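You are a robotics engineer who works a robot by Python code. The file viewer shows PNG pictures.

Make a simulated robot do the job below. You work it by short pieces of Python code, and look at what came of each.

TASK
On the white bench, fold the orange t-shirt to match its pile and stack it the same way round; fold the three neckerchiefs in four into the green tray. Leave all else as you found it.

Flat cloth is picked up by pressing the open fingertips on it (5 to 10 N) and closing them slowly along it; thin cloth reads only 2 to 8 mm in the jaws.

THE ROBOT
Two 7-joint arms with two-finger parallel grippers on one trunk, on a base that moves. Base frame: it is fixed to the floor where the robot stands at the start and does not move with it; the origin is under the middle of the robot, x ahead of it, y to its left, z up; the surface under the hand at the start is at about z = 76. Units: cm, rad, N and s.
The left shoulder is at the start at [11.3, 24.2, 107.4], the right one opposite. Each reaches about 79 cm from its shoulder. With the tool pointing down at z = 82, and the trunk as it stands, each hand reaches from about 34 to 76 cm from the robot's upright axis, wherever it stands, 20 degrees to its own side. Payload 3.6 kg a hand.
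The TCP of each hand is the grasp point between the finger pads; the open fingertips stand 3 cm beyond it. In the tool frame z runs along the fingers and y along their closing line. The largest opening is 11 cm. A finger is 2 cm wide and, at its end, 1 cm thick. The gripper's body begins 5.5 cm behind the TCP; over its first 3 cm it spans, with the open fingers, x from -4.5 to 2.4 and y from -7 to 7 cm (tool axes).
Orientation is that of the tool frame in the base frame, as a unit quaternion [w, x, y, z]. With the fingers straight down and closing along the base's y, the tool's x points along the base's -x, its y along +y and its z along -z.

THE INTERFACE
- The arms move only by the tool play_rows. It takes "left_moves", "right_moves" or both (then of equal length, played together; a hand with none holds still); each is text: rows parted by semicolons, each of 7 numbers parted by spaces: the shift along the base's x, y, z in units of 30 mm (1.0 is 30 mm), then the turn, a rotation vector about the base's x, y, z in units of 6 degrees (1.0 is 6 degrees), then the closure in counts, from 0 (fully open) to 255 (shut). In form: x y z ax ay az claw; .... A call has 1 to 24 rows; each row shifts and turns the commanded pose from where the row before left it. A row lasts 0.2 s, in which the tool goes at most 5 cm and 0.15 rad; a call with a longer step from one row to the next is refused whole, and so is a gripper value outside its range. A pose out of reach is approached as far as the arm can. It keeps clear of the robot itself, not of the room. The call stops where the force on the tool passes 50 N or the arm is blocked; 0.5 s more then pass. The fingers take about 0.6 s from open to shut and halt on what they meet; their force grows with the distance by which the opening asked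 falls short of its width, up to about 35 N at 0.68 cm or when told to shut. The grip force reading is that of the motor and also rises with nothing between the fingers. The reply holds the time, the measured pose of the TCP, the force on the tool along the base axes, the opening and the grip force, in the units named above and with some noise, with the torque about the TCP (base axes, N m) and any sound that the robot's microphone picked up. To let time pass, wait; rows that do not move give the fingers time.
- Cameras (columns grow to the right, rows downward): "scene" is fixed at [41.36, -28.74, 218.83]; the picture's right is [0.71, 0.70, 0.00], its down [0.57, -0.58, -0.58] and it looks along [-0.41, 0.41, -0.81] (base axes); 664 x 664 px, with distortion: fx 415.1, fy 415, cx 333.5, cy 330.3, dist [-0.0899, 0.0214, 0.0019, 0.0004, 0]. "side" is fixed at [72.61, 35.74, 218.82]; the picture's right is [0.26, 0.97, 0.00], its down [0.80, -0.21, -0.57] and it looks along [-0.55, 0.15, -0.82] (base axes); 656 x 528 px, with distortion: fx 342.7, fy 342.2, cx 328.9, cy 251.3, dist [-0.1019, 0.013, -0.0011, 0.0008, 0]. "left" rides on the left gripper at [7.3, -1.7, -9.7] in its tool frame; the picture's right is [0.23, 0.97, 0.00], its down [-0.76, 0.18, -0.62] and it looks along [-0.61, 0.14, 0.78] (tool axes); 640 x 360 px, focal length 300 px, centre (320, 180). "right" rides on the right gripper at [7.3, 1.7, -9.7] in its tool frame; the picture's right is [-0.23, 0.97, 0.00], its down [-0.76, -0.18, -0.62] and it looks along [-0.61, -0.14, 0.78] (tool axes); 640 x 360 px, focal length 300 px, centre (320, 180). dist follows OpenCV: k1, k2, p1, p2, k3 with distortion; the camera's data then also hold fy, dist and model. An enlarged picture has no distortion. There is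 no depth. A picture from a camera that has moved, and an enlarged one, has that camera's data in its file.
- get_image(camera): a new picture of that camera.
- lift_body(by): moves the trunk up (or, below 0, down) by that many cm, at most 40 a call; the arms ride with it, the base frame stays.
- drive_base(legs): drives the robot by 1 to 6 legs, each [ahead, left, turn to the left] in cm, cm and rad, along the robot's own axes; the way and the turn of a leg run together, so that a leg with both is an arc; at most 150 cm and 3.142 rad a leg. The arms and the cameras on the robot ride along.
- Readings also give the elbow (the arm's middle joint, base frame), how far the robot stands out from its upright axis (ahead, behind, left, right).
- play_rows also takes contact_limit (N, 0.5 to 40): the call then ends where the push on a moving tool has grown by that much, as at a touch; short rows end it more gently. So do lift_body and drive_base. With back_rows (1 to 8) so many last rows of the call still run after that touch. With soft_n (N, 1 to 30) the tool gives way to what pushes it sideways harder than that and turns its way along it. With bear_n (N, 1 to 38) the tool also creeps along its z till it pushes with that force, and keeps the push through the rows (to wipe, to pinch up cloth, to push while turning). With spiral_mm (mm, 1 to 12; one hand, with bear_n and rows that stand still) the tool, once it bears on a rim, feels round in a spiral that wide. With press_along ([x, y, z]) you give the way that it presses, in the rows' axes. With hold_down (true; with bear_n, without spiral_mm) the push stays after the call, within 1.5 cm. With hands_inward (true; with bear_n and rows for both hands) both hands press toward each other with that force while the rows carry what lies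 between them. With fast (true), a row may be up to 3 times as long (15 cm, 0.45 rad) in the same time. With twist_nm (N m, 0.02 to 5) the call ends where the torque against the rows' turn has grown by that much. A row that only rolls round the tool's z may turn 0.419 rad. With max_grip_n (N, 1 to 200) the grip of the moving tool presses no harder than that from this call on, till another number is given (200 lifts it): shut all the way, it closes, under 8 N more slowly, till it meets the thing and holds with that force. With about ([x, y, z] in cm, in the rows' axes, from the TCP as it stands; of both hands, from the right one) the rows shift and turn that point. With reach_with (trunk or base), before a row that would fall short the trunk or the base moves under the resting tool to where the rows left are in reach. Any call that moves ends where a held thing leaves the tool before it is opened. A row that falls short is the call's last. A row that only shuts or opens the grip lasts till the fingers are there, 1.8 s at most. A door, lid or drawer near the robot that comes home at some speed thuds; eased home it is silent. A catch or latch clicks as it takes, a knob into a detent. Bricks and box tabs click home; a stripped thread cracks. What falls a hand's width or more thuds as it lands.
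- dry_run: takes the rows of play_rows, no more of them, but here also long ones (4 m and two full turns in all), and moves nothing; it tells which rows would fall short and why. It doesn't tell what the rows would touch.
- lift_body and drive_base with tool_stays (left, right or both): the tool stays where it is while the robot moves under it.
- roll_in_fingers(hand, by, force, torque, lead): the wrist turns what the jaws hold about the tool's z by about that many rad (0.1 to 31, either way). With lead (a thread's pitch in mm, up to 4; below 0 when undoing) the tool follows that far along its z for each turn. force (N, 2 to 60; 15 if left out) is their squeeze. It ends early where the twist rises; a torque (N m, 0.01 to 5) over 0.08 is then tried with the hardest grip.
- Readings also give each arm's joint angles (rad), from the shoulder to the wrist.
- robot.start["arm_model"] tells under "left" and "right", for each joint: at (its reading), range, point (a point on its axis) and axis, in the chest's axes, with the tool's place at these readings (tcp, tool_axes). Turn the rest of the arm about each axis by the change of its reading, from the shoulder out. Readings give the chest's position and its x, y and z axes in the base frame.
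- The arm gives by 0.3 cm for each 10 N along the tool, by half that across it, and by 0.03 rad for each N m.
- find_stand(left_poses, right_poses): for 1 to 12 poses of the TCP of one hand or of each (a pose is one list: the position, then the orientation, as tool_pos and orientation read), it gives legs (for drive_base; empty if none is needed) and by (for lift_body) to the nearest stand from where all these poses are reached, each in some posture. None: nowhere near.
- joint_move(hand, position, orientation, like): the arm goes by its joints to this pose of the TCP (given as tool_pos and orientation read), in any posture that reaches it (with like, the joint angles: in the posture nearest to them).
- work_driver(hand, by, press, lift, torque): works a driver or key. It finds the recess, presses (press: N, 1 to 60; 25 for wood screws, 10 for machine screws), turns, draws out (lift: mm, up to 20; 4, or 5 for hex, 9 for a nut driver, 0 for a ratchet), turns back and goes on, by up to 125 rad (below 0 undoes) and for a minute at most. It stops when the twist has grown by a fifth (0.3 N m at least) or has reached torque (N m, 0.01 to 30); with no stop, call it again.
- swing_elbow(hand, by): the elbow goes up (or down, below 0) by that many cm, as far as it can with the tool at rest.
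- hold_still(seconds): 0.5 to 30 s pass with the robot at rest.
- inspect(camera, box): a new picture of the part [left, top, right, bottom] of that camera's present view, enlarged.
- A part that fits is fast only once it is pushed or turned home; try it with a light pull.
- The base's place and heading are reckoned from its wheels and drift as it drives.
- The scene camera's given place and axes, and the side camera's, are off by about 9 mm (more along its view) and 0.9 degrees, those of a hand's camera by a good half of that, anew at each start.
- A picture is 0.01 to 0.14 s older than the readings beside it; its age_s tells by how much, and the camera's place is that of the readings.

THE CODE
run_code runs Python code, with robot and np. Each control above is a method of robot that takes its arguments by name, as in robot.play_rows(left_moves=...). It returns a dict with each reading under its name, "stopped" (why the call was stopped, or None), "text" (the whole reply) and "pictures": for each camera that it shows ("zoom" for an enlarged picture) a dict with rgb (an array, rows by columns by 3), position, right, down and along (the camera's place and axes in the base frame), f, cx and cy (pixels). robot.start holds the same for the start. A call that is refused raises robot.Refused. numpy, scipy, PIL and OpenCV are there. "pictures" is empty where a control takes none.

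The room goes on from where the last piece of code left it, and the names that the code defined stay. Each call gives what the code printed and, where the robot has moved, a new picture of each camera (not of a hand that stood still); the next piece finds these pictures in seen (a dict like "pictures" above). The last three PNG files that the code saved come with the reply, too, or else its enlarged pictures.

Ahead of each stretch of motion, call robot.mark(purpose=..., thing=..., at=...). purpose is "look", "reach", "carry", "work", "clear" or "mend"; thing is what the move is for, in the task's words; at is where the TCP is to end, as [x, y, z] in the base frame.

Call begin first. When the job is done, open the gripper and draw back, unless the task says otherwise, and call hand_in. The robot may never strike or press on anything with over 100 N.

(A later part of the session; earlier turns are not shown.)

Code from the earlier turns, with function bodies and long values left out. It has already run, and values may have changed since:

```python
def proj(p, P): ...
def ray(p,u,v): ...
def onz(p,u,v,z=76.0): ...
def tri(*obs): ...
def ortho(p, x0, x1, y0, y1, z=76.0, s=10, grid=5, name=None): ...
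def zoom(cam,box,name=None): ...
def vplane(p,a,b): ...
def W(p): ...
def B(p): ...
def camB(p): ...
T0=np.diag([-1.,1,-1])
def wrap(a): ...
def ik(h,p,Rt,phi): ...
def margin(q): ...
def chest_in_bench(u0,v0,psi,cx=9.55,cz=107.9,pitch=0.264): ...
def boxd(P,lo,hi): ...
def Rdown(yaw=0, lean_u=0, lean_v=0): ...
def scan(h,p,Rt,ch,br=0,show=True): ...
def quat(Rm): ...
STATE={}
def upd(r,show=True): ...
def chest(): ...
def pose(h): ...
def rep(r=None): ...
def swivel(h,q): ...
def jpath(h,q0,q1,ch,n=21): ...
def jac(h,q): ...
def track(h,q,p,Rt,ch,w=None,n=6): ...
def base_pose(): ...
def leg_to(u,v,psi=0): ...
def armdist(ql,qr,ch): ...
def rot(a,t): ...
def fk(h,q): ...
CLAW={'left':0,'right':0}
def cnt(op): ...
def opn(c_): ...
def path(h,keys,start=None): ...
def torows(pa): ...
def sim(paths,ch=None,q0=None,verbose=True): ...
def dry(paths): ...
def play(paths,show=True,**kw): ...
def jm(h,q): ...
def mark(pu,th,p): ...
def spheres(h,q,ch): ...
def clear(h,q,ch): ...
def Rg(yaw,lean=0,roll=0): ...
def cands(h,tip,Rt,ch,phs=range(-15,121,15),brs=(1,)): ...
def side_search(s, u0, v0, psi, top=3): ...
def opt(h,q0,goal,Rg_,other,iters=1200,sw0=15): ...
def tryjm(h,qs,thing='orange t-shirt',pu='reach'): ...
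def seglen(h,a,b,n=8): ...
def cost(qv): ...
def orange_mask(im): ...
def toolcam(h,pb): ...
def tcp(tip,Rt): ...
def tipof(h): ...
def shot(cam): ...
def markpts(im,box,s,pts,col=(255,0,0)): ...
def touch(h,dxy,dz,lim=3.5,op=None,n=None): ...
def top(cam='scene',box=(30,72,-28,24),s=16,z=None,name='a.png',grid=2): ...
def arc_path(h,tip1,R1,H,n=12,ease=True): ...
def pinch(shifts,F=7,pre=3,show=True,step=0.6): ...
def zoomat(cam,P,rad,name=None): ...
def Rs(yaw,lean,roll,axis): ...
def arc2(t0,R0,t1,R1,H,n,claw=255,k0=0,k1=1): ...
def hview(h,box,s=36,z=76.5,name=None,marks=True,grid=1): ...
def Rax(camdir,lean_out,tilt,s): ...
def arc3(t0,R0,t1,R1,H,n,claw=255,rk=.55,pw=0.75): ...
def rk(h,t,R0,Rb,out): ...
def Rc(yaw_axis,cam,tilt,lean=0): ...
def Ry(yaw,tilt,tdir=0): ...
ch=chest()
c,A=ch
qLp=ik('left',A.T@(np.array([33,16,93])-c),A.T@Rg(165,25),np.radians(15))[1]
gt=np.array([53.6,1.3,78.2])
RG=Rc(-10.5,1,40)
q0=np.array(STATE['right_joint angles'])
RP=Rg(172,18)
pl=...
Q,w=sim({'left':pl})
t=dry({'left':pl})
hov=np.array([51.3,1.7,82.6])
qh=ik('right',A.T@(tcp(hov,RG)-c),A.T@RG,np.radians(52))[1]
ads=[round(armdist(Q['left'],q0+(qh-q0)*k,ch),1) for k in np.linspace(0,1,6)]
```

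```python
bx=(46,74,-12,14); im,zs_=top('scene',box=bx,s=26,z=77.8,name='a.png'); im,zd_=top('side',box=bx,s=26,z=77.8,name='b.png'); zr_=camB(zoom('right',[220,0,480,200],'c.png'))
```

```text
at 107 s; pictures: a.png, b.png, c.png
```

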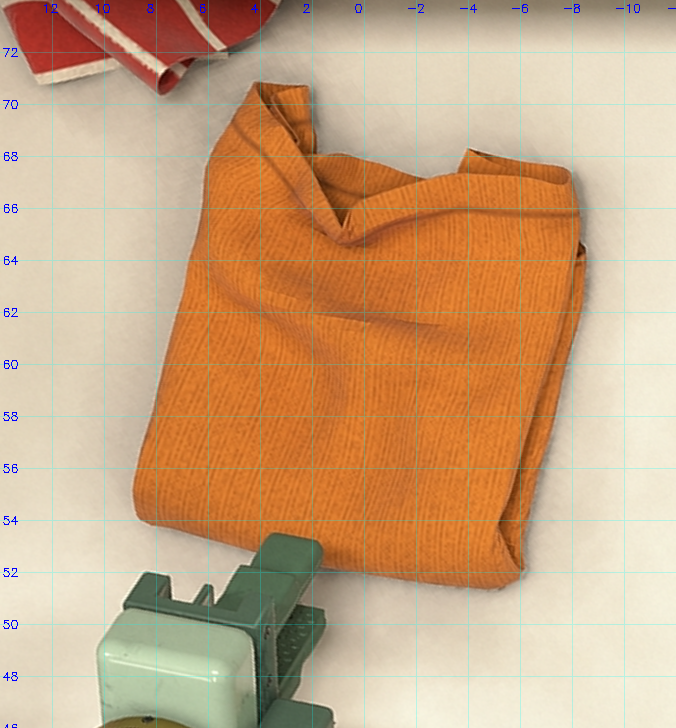

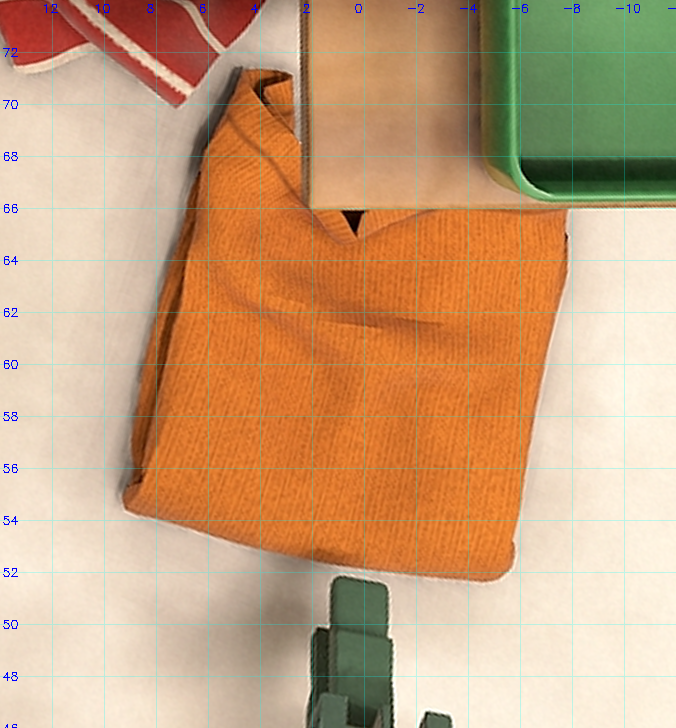

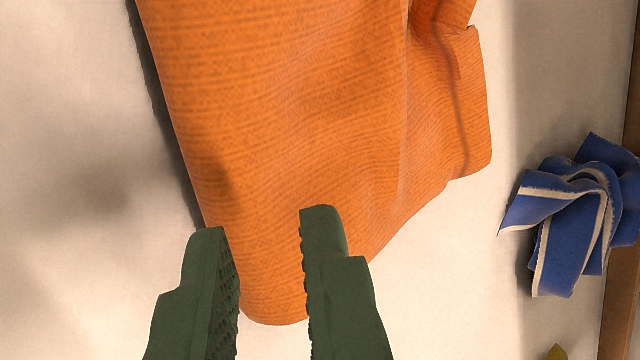

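```python
RG=Rc(-10,1,46); yG=RG[:,1]*np.sign(RG[2,1]); aG=np.array([np.cos(np.radians(-10)),np.sin(np.radians(-10)),0])
low=np.array([52.8,1.45,77.15]); op=4.6
pr=path('right',[(4,tcp(low-1.8*aG+[0,0,.4]+op/2*yG,RG),RG,op),(3,tcp(low+op/2*yG,RG),RG,op)])
pr=[(a,b,cnt(op) if i>0 else c_) for i,(a,b,c_) in enumerate(pr)]
Q,w=sim({'right':pr})
mark('reach','orange t-shirt',pr[-1][0]); r=play({'right':pr},contact_limit=5)
zr_=camB(zoom('right',[200,20,480,220],'a.png'))
```

```text
sim 7 rows {'r.table': (4.05, 7), 'r.torso': (0.97, 7)}
    right [ 0.97 -0.25 -1.67  0.86  0.54 -1.46 -2.56] sw 59
   right joints allow a turn about the tool's z of : [2.094, -0.524]
l tcp [32.51 21.08 88.84] z [ 0.31 -0.04 -0.95] y [-0.14 -0.99 -0.  ] open 4.1 grip 0.0 F [ 0.59 -0.09 -0.2 ] 
    q [ 0.17  1.11 -0.65  2.37  1.09 -1.61 -1.79] elb [  9.  45. 109.] post 5.2
r tcp [52.17  1.45 80.82] z [ 0.71 -0.12 -0.7 ] y [ 0.68 -0.13  0.72] open 4.61 grip 0.0 F [0.03 0.2  0.  ] 
    q [ 0.97 -0.24 -1.67  0.87  0.54 -1.46 -2.55] elb [ 28. -21. 105.] torso 1.0
at 111 s; pictures: scene, right, side, a.png
```

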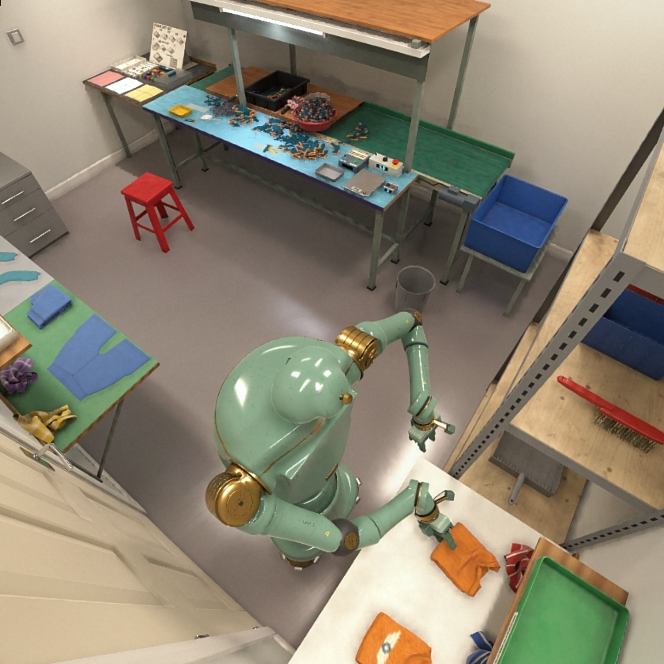

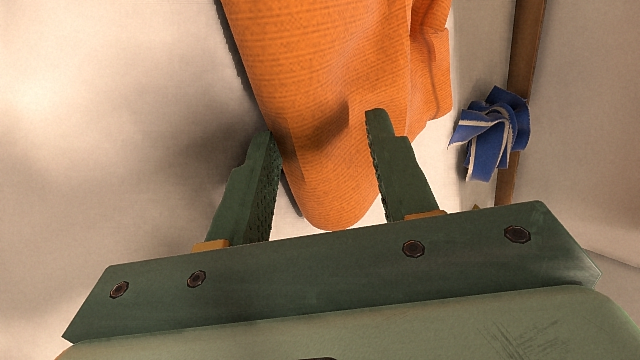

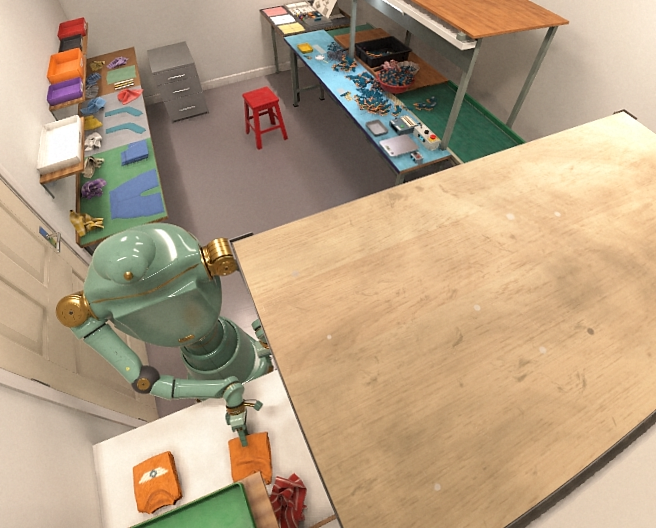

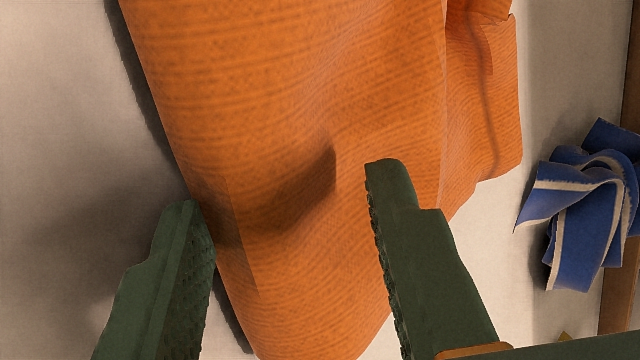

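```python
p,Rt=pose('right'); ops=[4.6,3.8,3.0,2.2,1.4,0,0,0]; sh=[3.9,3.1,2.3,1.5,.7,.6,.6,.6]
pa=[(p,Rt,CLAW['right'])]+[(p-yG*(4.6-s)/2+aG*.4*min(1,(i+1)/4),Rt,CLAW['right'] if i==0 else cnt(o)) for i,(o,s) in enumerate(zip(ops,sh))]
mark('reach','orange t-shirt',pa[-1][0]); r=play({'right':pa}); print(tipof('right'))
zr_=camB(zoom('right',[200,20,480,220],'a.png')); im,zs_=top('side',box=bx,s=26,z=77.8,name='b.png')
```

```text
left_mean force : [0.53, -0.01, -0.21]
   right_mean force : [-0.04, 0.03, 0.5]
   right joints allow a turn about the tool's z of : [1.92, -0.698]
l tcp [32.51 21.08 88.85] z [ 0.31 -0.04 -0.95] y [-0.14 -0.99 -0.  ] open 4.1 grip 0.0 F [ 0.58 -0.19 -0.2 ] 
    q [ 0.17  1.11 -0.65  2.37  1.09 -1.61 -1.79] elb [  9.  45. 109.] post 5.2
r tcp [51.27  1.62 79.36] z [ 0.71 -0.13 -0.7 ] y [ 0.68 -0.12  0.72] open 0.45 grip 10.2 F [0.  0.  0.5] 
    q [ 0.94 -0.26 -1.69  0.83  0.51 -1.44 -2.53] elb [ 27. -20. 105.] torso 0.5
[53.39  1.25 77.27]
at 118 s; pictures: scene, right, side, a.png, b.png
```

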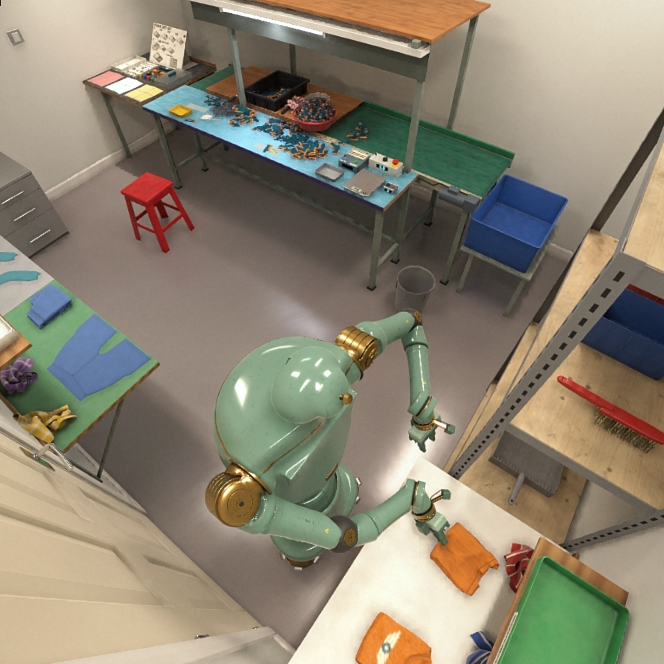

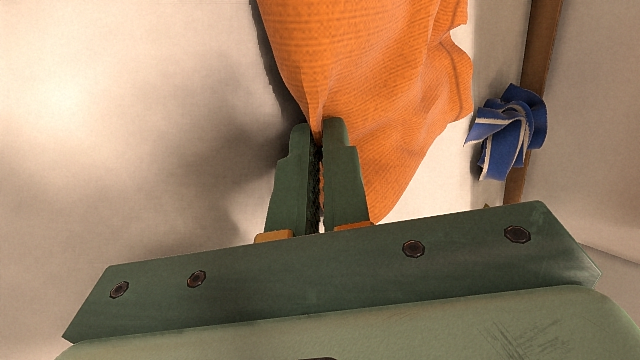

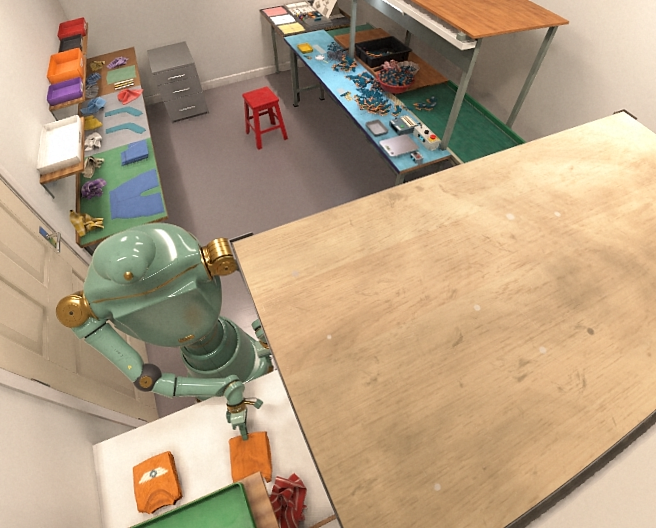

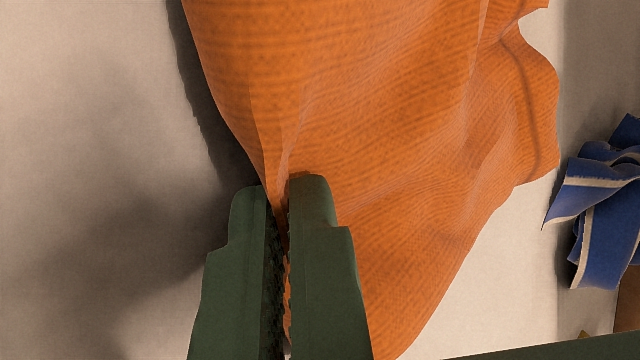

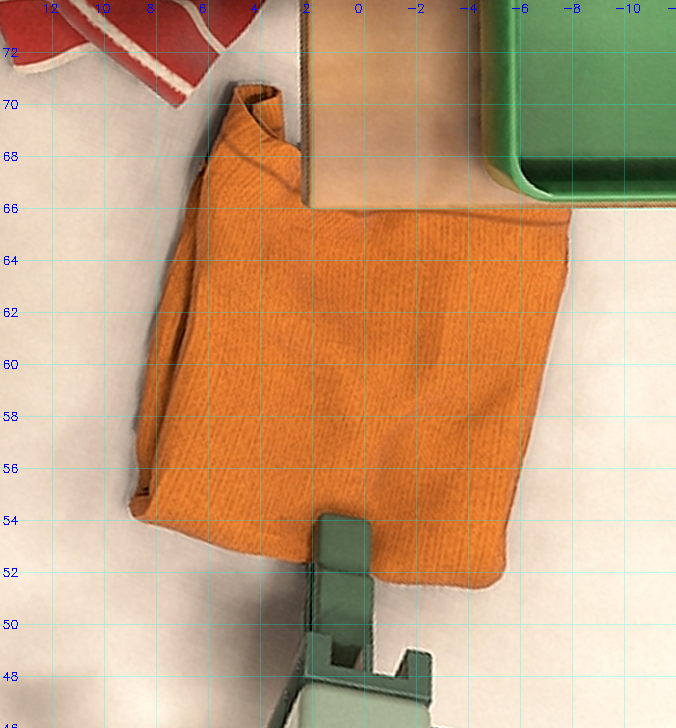

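```python
R1=Ry(252,28,-8)
pr=path('right',[(5,tcp([55,1.0,84],Rc(-10,1,40)),Rc(-10,1,40),None),(7,tcp([57.5,-1,95],R1),R1,None)])
Q,w=sim({'right':pr}); t=dry({'right':pr})
if 'every row' in t:
    mark('carry','orange t-shirt',pr[-1][0]); r=play({'right':pr})
    zoomat('scene',[58,-1,88],16,'a.png'); zoomat('side',[58,-1,88],16,'b.png')
```

```text
sim 12 rows {'r.table': (4.01, 1), 'r.torso': (1.0, 1)}
    right [ 1.19 -0.11 -1.21  1.18  1.13 -1.93 -2.66] sw 50
dry: every row is in reach
   right joints allow a turn about the tool's z of : [2.967, -0.349]
l tcp [32.51 21.07 88.84] z [ 0.31 -0.04 -0.95] y [-0.14 -0.99 -0.  ] open 4.1 grip 0.0 F [ 0.3  -0.05 -0.1 ] 
    q [ 0.17  1.11 -0.65  2.37  1.09 -1.61 -1.79] elb [  9.  45. 109.] post 5.2
r tcp [56.06 -0.83 97.66] z [ 0.46 -0.06 -0.88] y [ 0.84 -0.29  0.46] open 0.43 grip 10.0 F [ 0.61  0.   -0.5 ] 
    q [ 1.19 -0.1  -1.2   1.19  1.12 -1.94 -2.66] elb [ 33. -25. 111.] torso 5.1
at 122 s; pictures: scene, right, side, a.png, b.png
```

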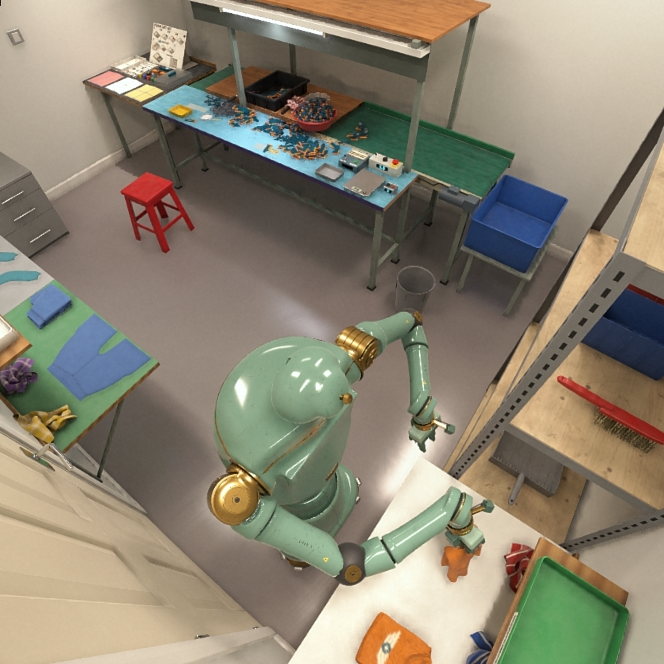

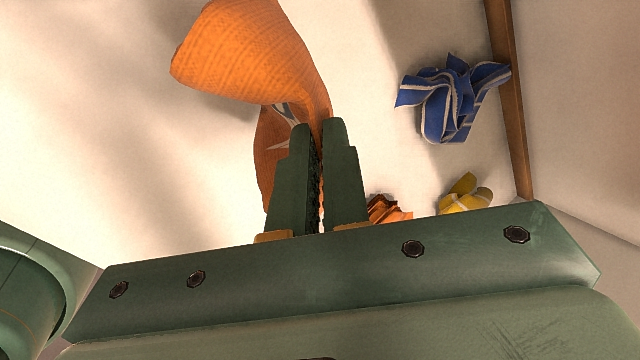

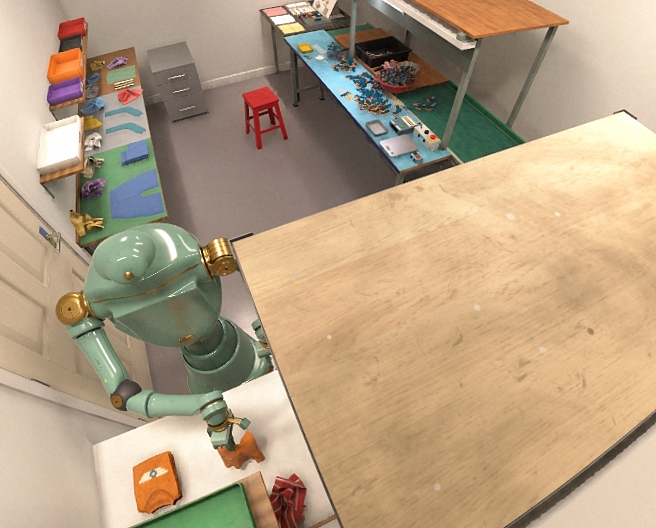

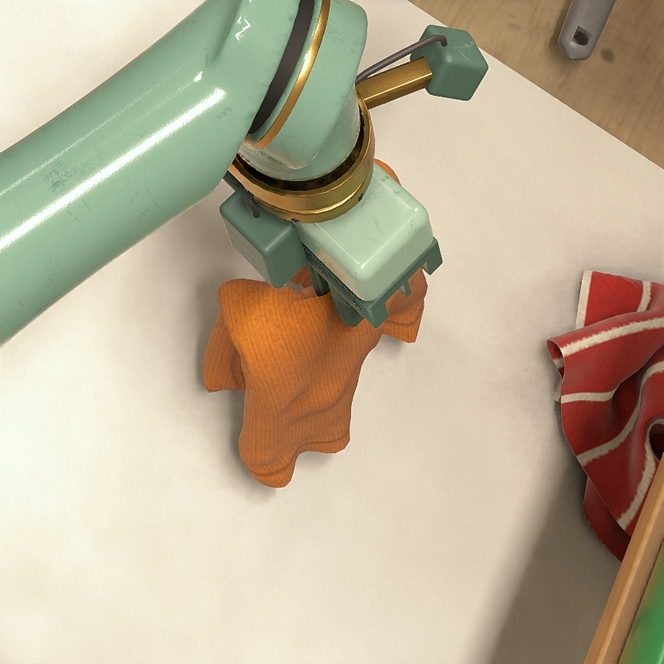

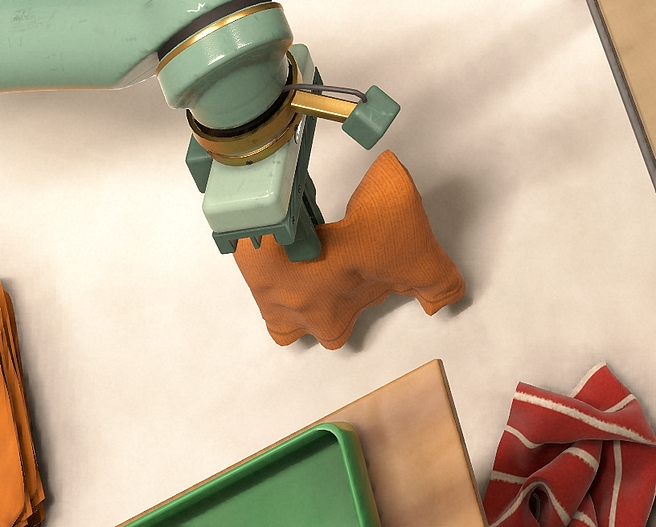

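```python
ks=[(8,tcp([55,-7,98],Ry(200,22)),Ry(200,22),None),(8,tcp([56,-18,100],Ry(145,24)),Ry(145,24),None),(8,tcp([62.5,-32.8,100],Ry(92,34)),Ry(92,34),None)]
pr=path('right',ks); Q,w=sim({'right':pr}); t=dry({'right':pr})
if 'every row' in t and w['r.wall'][0]>3 and w['r.shelf'][0]>3:
    mark('carry','orange t-shirt',pr[-1][0]); r=play({'right':pr})
    zoomat('scene',[60,-32,88],16,'a.png'); zoomat('side',[60,-32,88],16,'b.png')
```

```text
sim 24 rows {'r.camarm': (4.13, 24)}
    right [ 0.79  0.4  -0.35  1.65  1.05 -1.97 -0.6 ] sw 31
dry: every row is in reach
   right joints allow a turn about the tool's z of : [4.363, -2.618]
l tcp [32.51 21.08 88.85] z [ 0.31 -0.04 -0.95] y [-0.14 -0.99 -0.  ] open 4.1 grip 0.1 F [ 0.43  0.13 -0.1 ] 
    q [ 0.17  1.11 -0.65  2.37  1.09 -1.61 -1.79] elb [  9.  45. 109.] post 5.2
r tcp [ 60.78 -32.76 102.48] z [ 0.56 -0.   -0.83] y [-0.83 -0.03 -0.56] open 0.41 grip 9.1 F [ 0.08 -0.11 -0.3 ] 
    q [ 0.8   0.41 -0.37  1.66  1.06 -1.97 -0.58] elb [ 27. -42. 104.] camarm 4.1
at 130 s; pictures: scene, right, side, a.png, b.png
```

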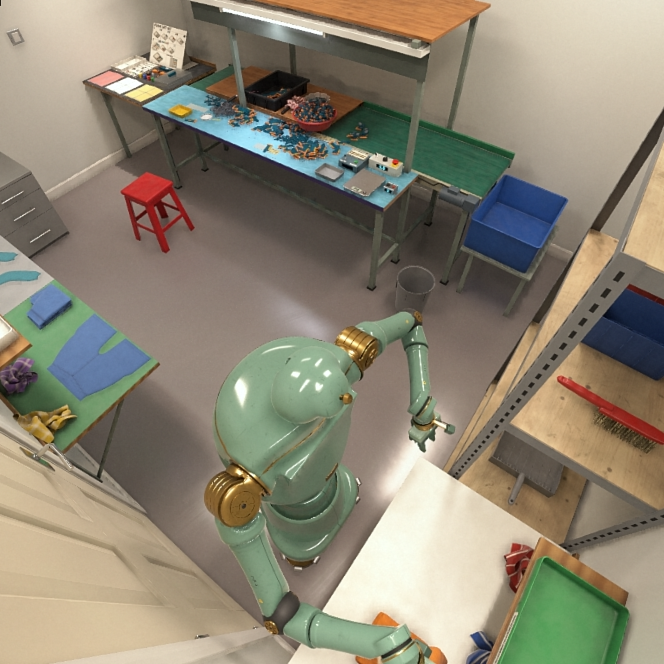

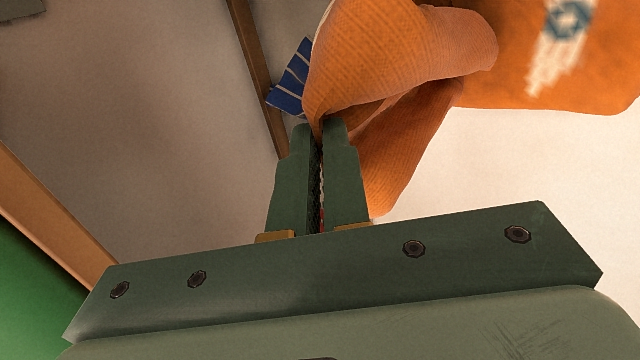

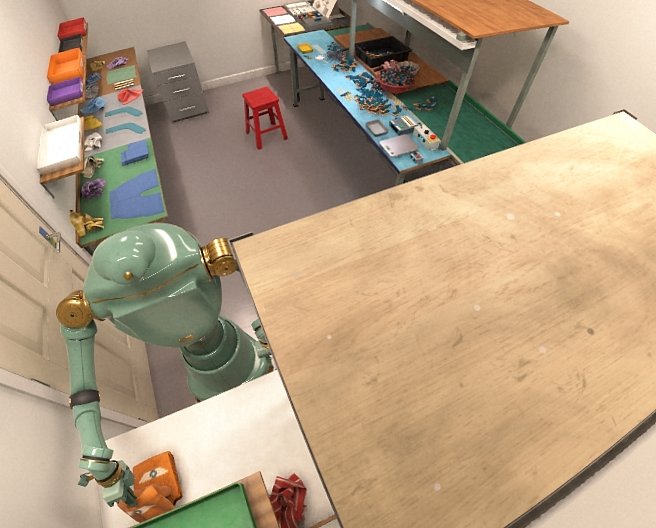

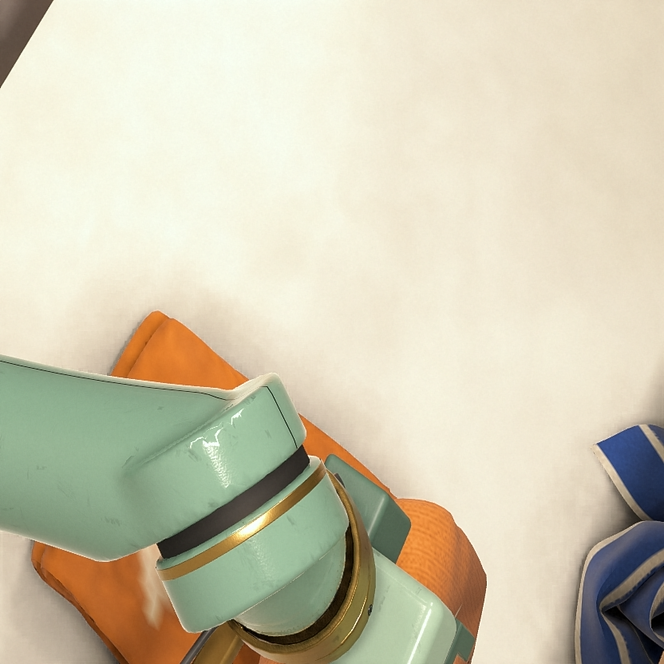

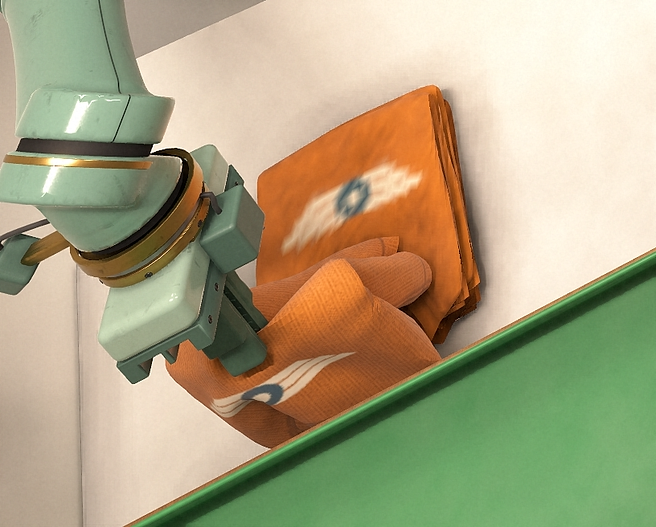

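```python
V=-33.2
ks=[(3,tcp([67,V,100],Ry(90,48)),Ry(90,48),None),(2,tcp([66.3,V,98.3],Ry(90,48)),Ry(90,48),None),(3,tcp([62,V,96],Ry(90,48)),Ry(90,48),None),(4,tcp([56.5,V,92.2],Ry(90,54)),Ry(90,54),None),(4,tcp([51.3,V,87],Ry(90,64)),Ry(90,64),None),(4,tcp([49.0,V,83.6],Ry(90,70)),Ry(90,70),None)]
pr=path('right',ks); Q,w=sim({'right':pr}); t=dry({'right':pr})
```

```text
sim 20 rows {'r.wall': (3.6, 14), 'r.shelf': (3.29, 2), 'r.table': (4.12, 20), 'r.camarm': (4.51, 1)}
    right [-0.15  0.4  -0.27  1.86 -0.43 -0.52 -0.49] sw 35
dry: every row is in reach
at 130 s; pictures: scene, side
```

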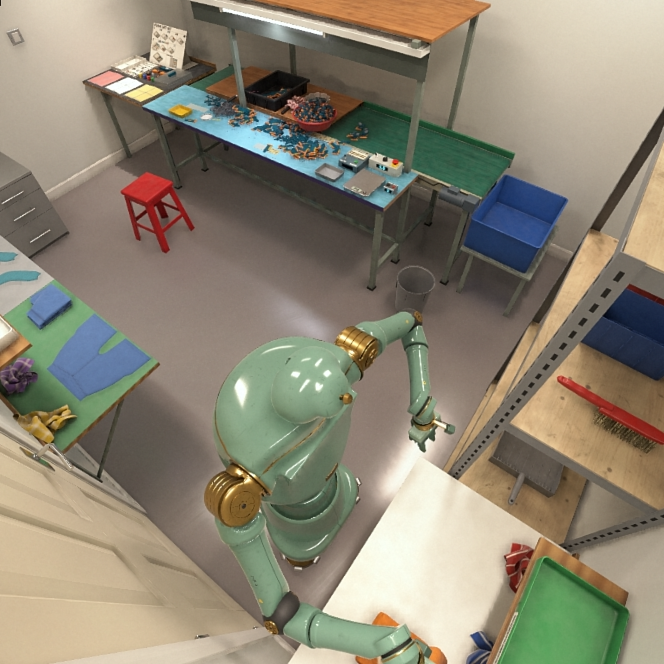

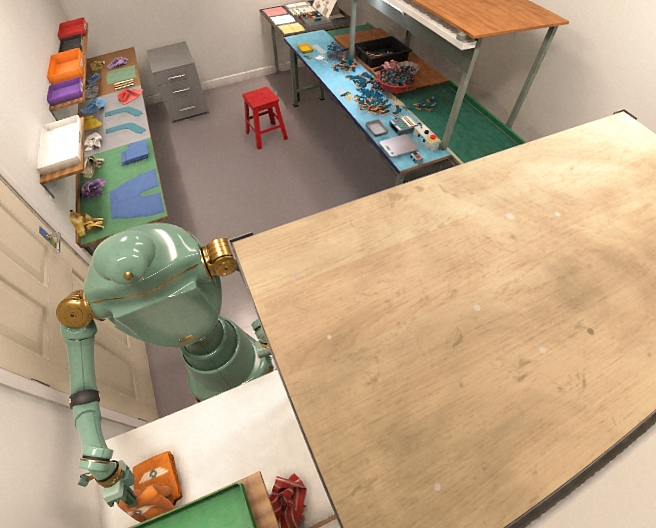

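```python
mark('carry','orange t-shirt',pr[-1][0]); r=play({'right':pr[:13]})
zoomat('scene',[58,-31,84],16,'a.png'); zoomat('side',[58,-32,84],14,'b.png')
```

```text
right joints allow a turn about the tool's z of : [1.745, -3.84]
l tcp [32.52 21.07 88.85] z [ 0.31 -0.04 -0.95] y [-0.14 -0.99 -0.  ] open 4.1 grip 0.1 F [ 0.59 -0.09 -0.4 ] 
    q [ 0.17  1.11 -0.65  2.37  1.09 -1.61 -1.79] elb [  9.  45. 109.] post 5.2
r tcp [ 54.08 -33.22  94.01] z [ 0.81  0.01 -0.59] y [-0.59  0.   -0.81] open 0.41 grip 9.2 F [ 0.34  0.25 -0.5 ] 
    q [ 0.29  0.55 -0.37  1.96  0.47 -1.25 -0.64] elb [ 14. -46.  98.] wall 3.8
at 133 s; pictures: scene, right, side, a.png, b.png
```

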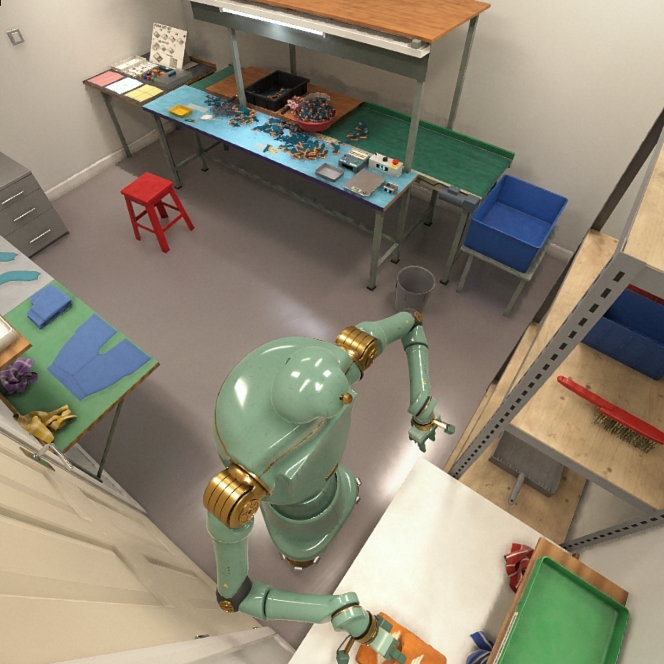

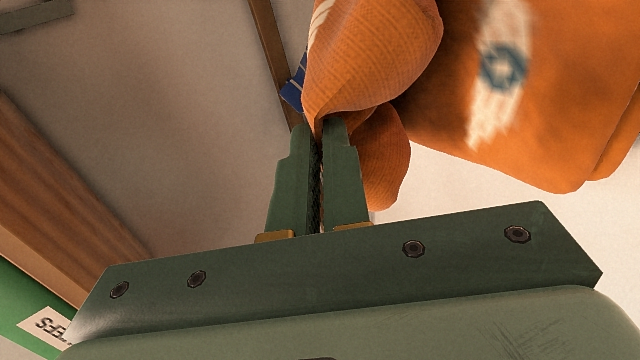

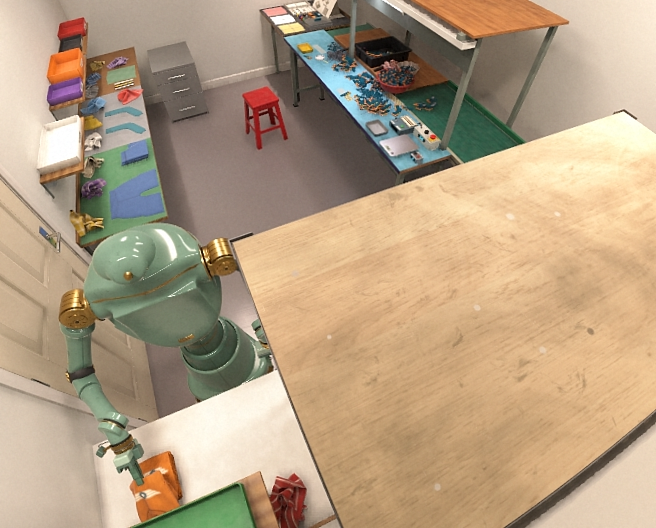

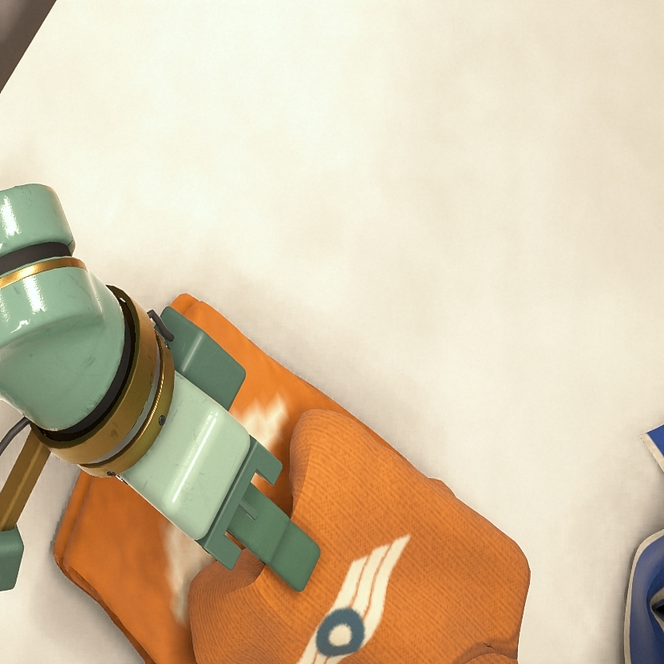

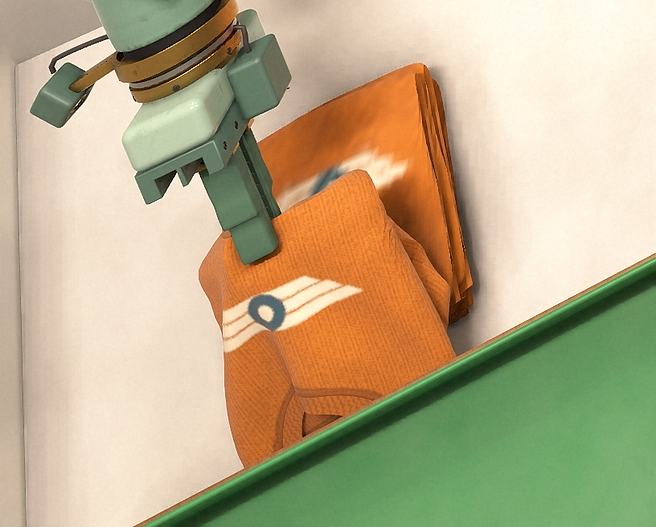

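```python
r=play({'right':pr[12:]}); print(tipof('right'))
bx=(42,72,-50,-18); im,zd_=top('side',box=bx,s=22,z=83,name='a.png'); im,zs_=top('scene',box=bx,s=22,z=83,name='b.png')
```

```text
right joints allow a turn about the tool's z of : [2.269, -4.363]
l tcp [32.5  21.06 88.86] z [ 0.31 -0.04 -0.95] y [-0.14 -0.99 -0.  ] open 4.1 grip 0.0 F [ 0.49 -0.08 -0.2 ] 
    q [ 0.17  1.1  -0.65  2.37  1.09 -1.61 -1.79] elb [  9.  45. 109.] post 5.2
r tcp [ 46.22 -33.22  84.67] z [ 0.94  0.   -0.34] y [-0.34  0.   -0.94] open 0.41 grip 9.1 F [0.84 0.17 0.4 ] 
    q [-0.15  0.4  -0.27  1.87 -0.41 -0.52 -0.5 ] elb [  1. -43.  96.] table 4.2
[ 49.03 -33.21  83.64]
at 135 s; pictures: scene, right, side, a.png, b.png
```

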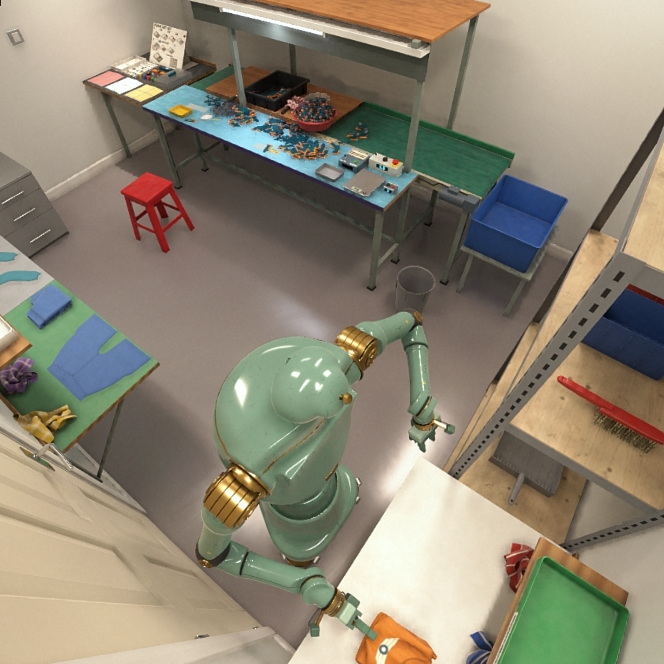

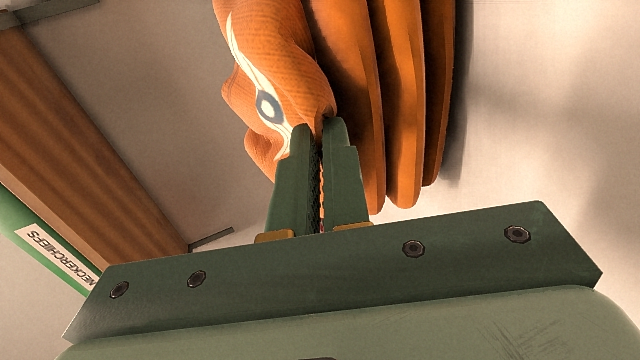

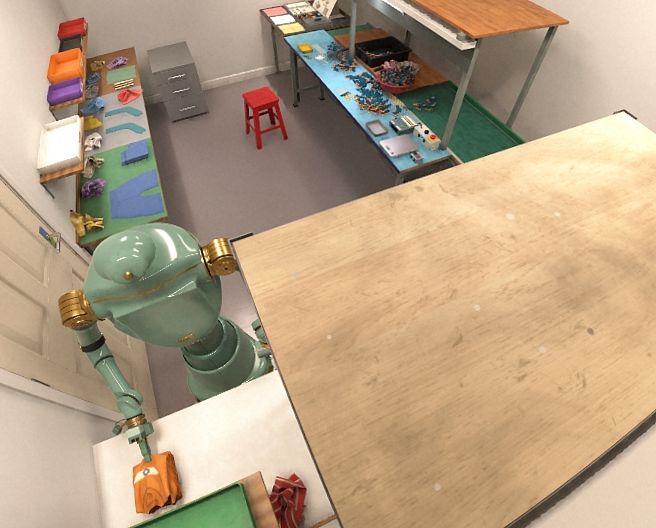

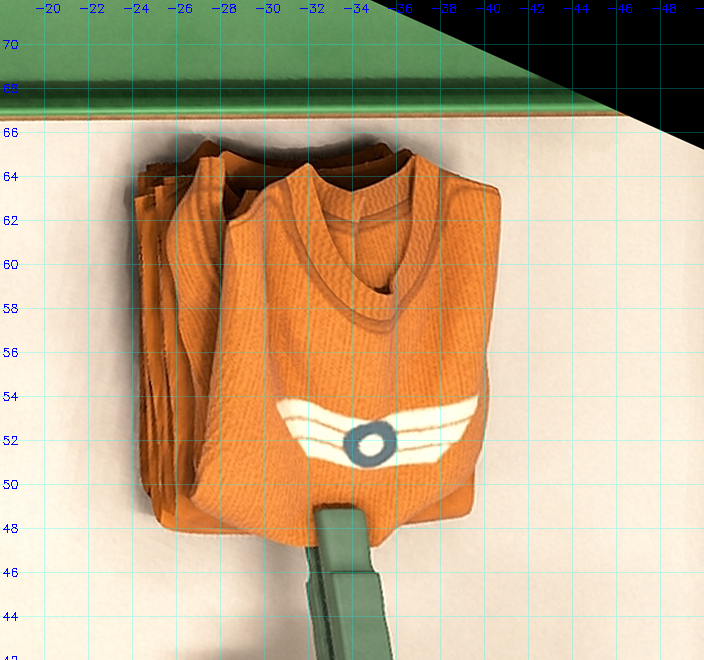

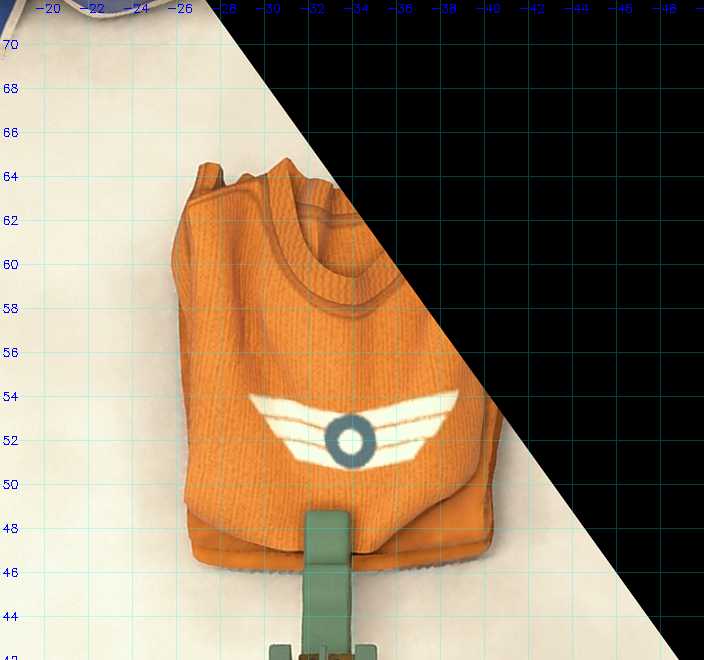

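```python
t0=tipof('right'); Rt=pose('right')[1]; yu=Rt[:,1]*np.sign(Rt[2,1])
pr=path('right',[(2,tcp(t0+[.5,0,-.4],Rt),Rt,None),(2,tcp(t0+[.5,0,-.4]+1.2*yu,Rt),Rt,None),(4,tcp(t0+[-3.2,0,-.3]+1.2*yu,Rt),Rt,None),(5,tcp([45.5,-31,90],Ry(110,52)),Ry(110,52),None)])
pr=[(a,b,255 if i<4 else cnt(3.0)) for i,(a,b,_) in enumerate(pr)]
Q,w=sim({'right':pr})
if w['r.wall'][0]>2.5:
    mark('clear','orange t-shirt',pr[-1][0]); r=play({'right':pr})
    im,zd_=top('side',box=bx,s=22,z=84,name='a.png'); im,zs_=top('scene',box=bx,s=22,z=84,name='b.png')
```

```text
sim 13 rows {'r.wall': (1.28, 13), 'r.table': (3.78, 2)}
    right [-0.01  0.65 -0.43  2.26  0.31 -1.34 -0.75] sw 44
at 135 s; pictures: none, as the robot has not moved
```

```python
pr=pr[:9]; pr+= [(pr[-1][0]+np.array([-.2,.5,1.6])*k,pr[-1][1],pr[-1][2]) for k in(1,2)]
Q,w=sim({'right':pr})
RS=Rg(180,32); qs_=ik('right',A.T@(tcp([52,-33,92],RS)-c),A.T@RS,np.radians(8))[1]
print(jpath('right',Q['right'],qs_,ch)); print(np.array([c+A@(lambda t,Rt,*_:t+3*Rt[:,2])(*fk('right',Q['right']+(qs_-Q['right'])*k)) for k in np.linspace(0,1,6)]))
if w['r.wall'][0]>2.5:
    mark('clear','orange t-shirt',pr[-1][0]); r=play({'right':pr})
    im,zd_=top('side',box=bx,s=22,z=84,name='a.png'); im,zs_=top('scene',box=bx,s=22,z=84,name='b.png'); zr_=camB(zoom('right',[140,0,500,260],'c.png'))
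```

```text
sim 10 rows {'r.table': (3.78, 2)}
    right [-0.25  0.44 -0.27  2.08 -0.34 -0.67 -0.52] sw 34
(np.float64(4.4), np.float64(88.6), {'post': 48.2, 'rackshelf': 51.5, 'wall': 6.4, 'shelf': 14.9, 'table': 8.2, 'torso': 4.7, 'camarm': 6.8})
[[ 45.88 -32.24  87.6 ]
 [ 48.5  -35.47  87.77]
 [ 50.05 -36.88  87.9 ]
 [ 50.96 -36.57  88.45]
 [ 51.52 -35.06  89.8 ]
 [ 51.91 -33.    92.08]]
   right joints allow a turn about the tool's z of : [1.92, -4.363]
l tcp [32.5  21.06 88.85] z [ 0.31 -0.04 -0.95] y [-0.14 -0.99 -0.  ] open 4.1 grip 0.1 F [ 0.48 -0.18 -0.2 ] 
    q [ 0.17  1.1  -0.65  2.37  1.09 -1.61 -1.79] elb [  9.  45. 109.] post 5.2
r tcp [ 42.99 -32.25  88.7 ] z [ 0.94  0.   -0.35] y [-0.35  0.   -0.94] open 3.02 grip 0.0 F [ 0.59 -0.09  0.1 ] 
    q [-0.26  0.44 -0.26  2.09 -0.33 -0.67 -0.52] elb [ -1. -44.  97.] wall 6.4
at 138 s; pictures: scene, right, side, a.png, b.png, c.png
```

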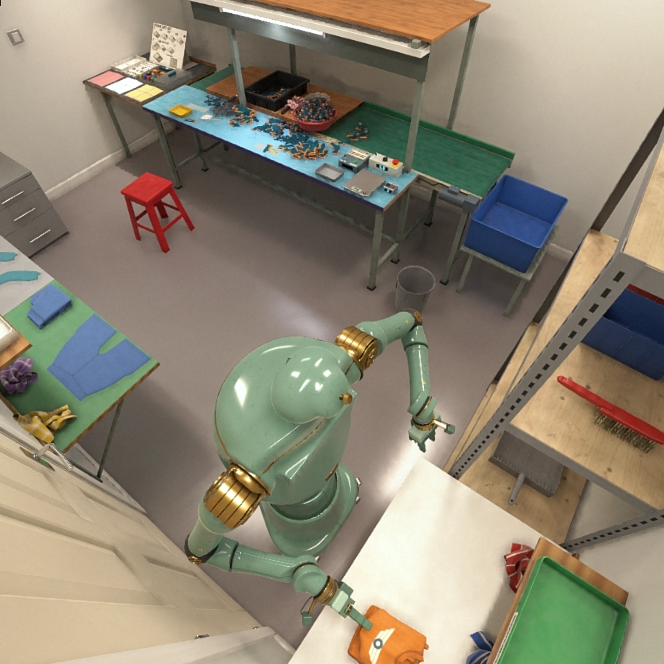

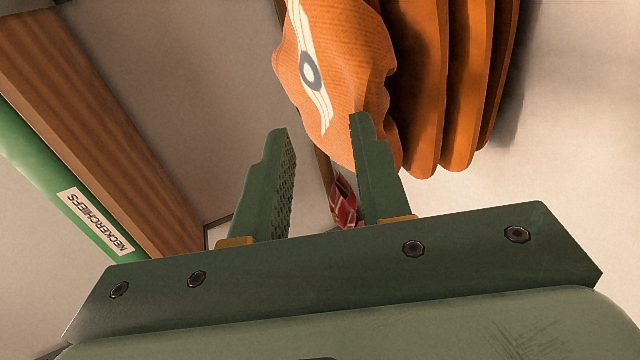

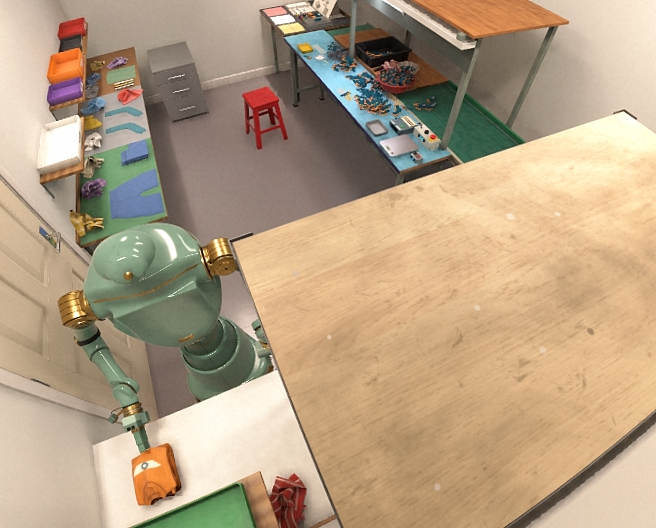

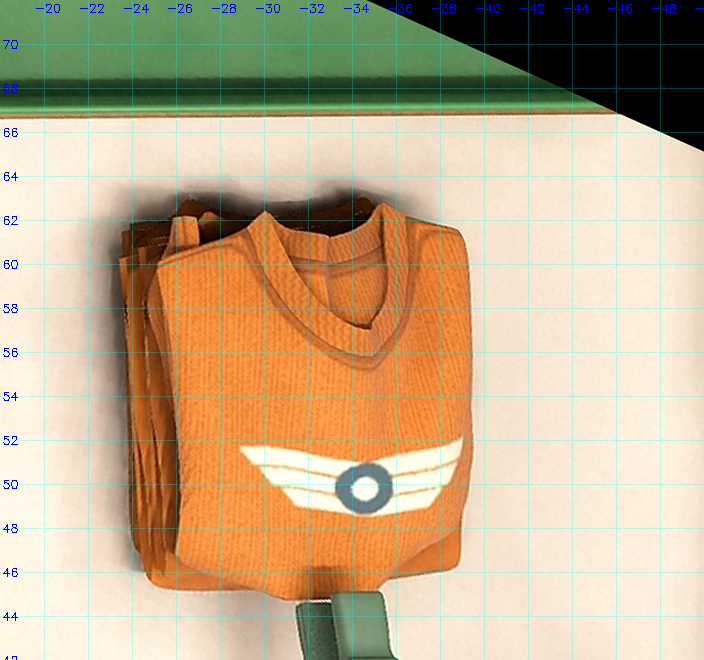

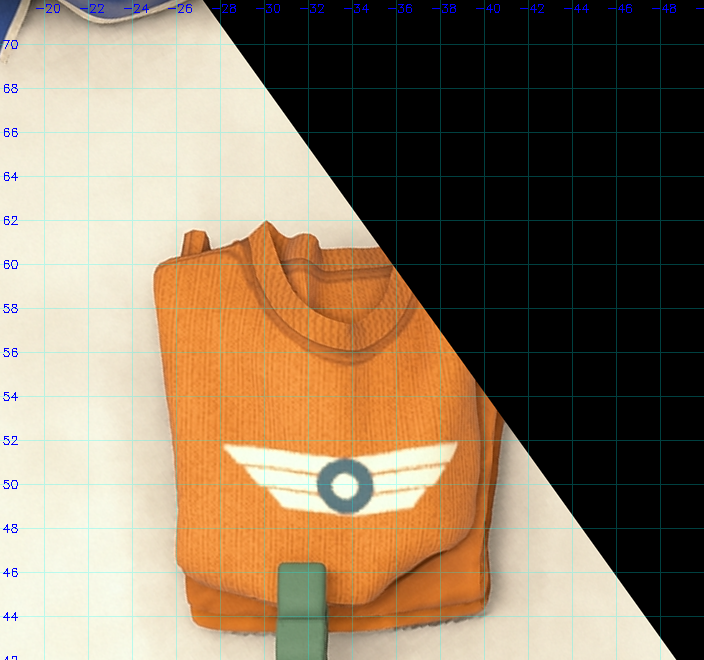

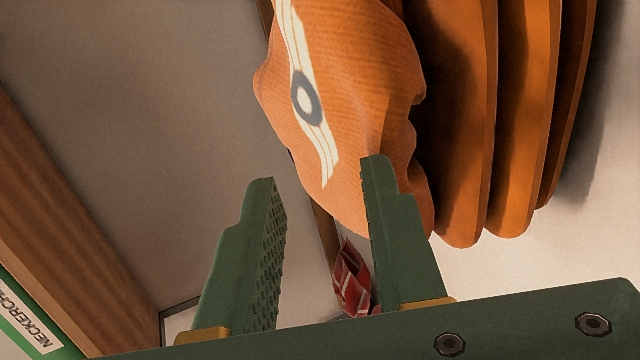

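```python
def o2px(p,box,s,z,col,row):
    return tuple(proj(p,np.array([box[1]-row/s,box[3]-col/s,z])))
def tri_o(*obs): return tri(*[(p,*o2px(p,box,s,z,c_,r_)) for p,box,s,z,c_,r_ in obs])
print('logo',tri((zr_,307,98),(zd_,*o2px(zd_,bx,22,84,364,488))),tri((zr_,307,98),(zs_,*o2px(zs_,bx,22,84,345,486))))
print('wing L',tri((zr_,326,188),(zs_,*o2px(zs_,bx,22,84,224,445))),tri_o((zs_,bx,22,84,224,445),(zd_,bx,22,84,240,447)))
print('neck L',tri_o((zs_,bx,22,84,266,222),(zd_,bx,22,84,265,212)),'shoulder L',tri_o((zs_,bx,22,84,155,268),(zd_,bx,22,84,158,266)),'neck front',tri_o((zs_,bx,22,84,352,324),(zd_,bx,22,84,370,329)),'corner L',tri_o((zs_,bx,22,84,178,565),(zd_,bx,22,84,176,553)))
print('pile corner',tri_o((zs_,bx,22,84,190,605),(zd_,bx,22,84,150,582)))
za=zoomat('scene',[53,-33,84],11,'a.png'); zb=zoomat('side',[53,-33,84],11,'b.png')
```

```text
logo (array([ 50.33, -33.75,  86.21]), [0.17, 0.17]) (array([ 49.73, -33.91,  86.41]), [0.2, 0.2])
wing L (array([ 51.66, -28.52,  86.11]), [0.26, 0.26]) (array([ 51.78, -28.34,  85.17]), [0.17, 0.17])
neck L (array([ 62.17, -30.17,  83.41]), [0.17, 0.17]) shoulder L (array([ 59.87, -25.1 ,  84.09]), [0.08, 0.08]) neck front (array([ 57.17, -34.09,  85.45]), [0.14, 0.14]) corner L (array([ 46.54, -26.16,  83.26]), [0.2, 0.2])
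pile corner (array([ 44.67, -26.33,  79.96]), [0.08, 0.08])
at 138 s; pictures: a.png, b.png
```

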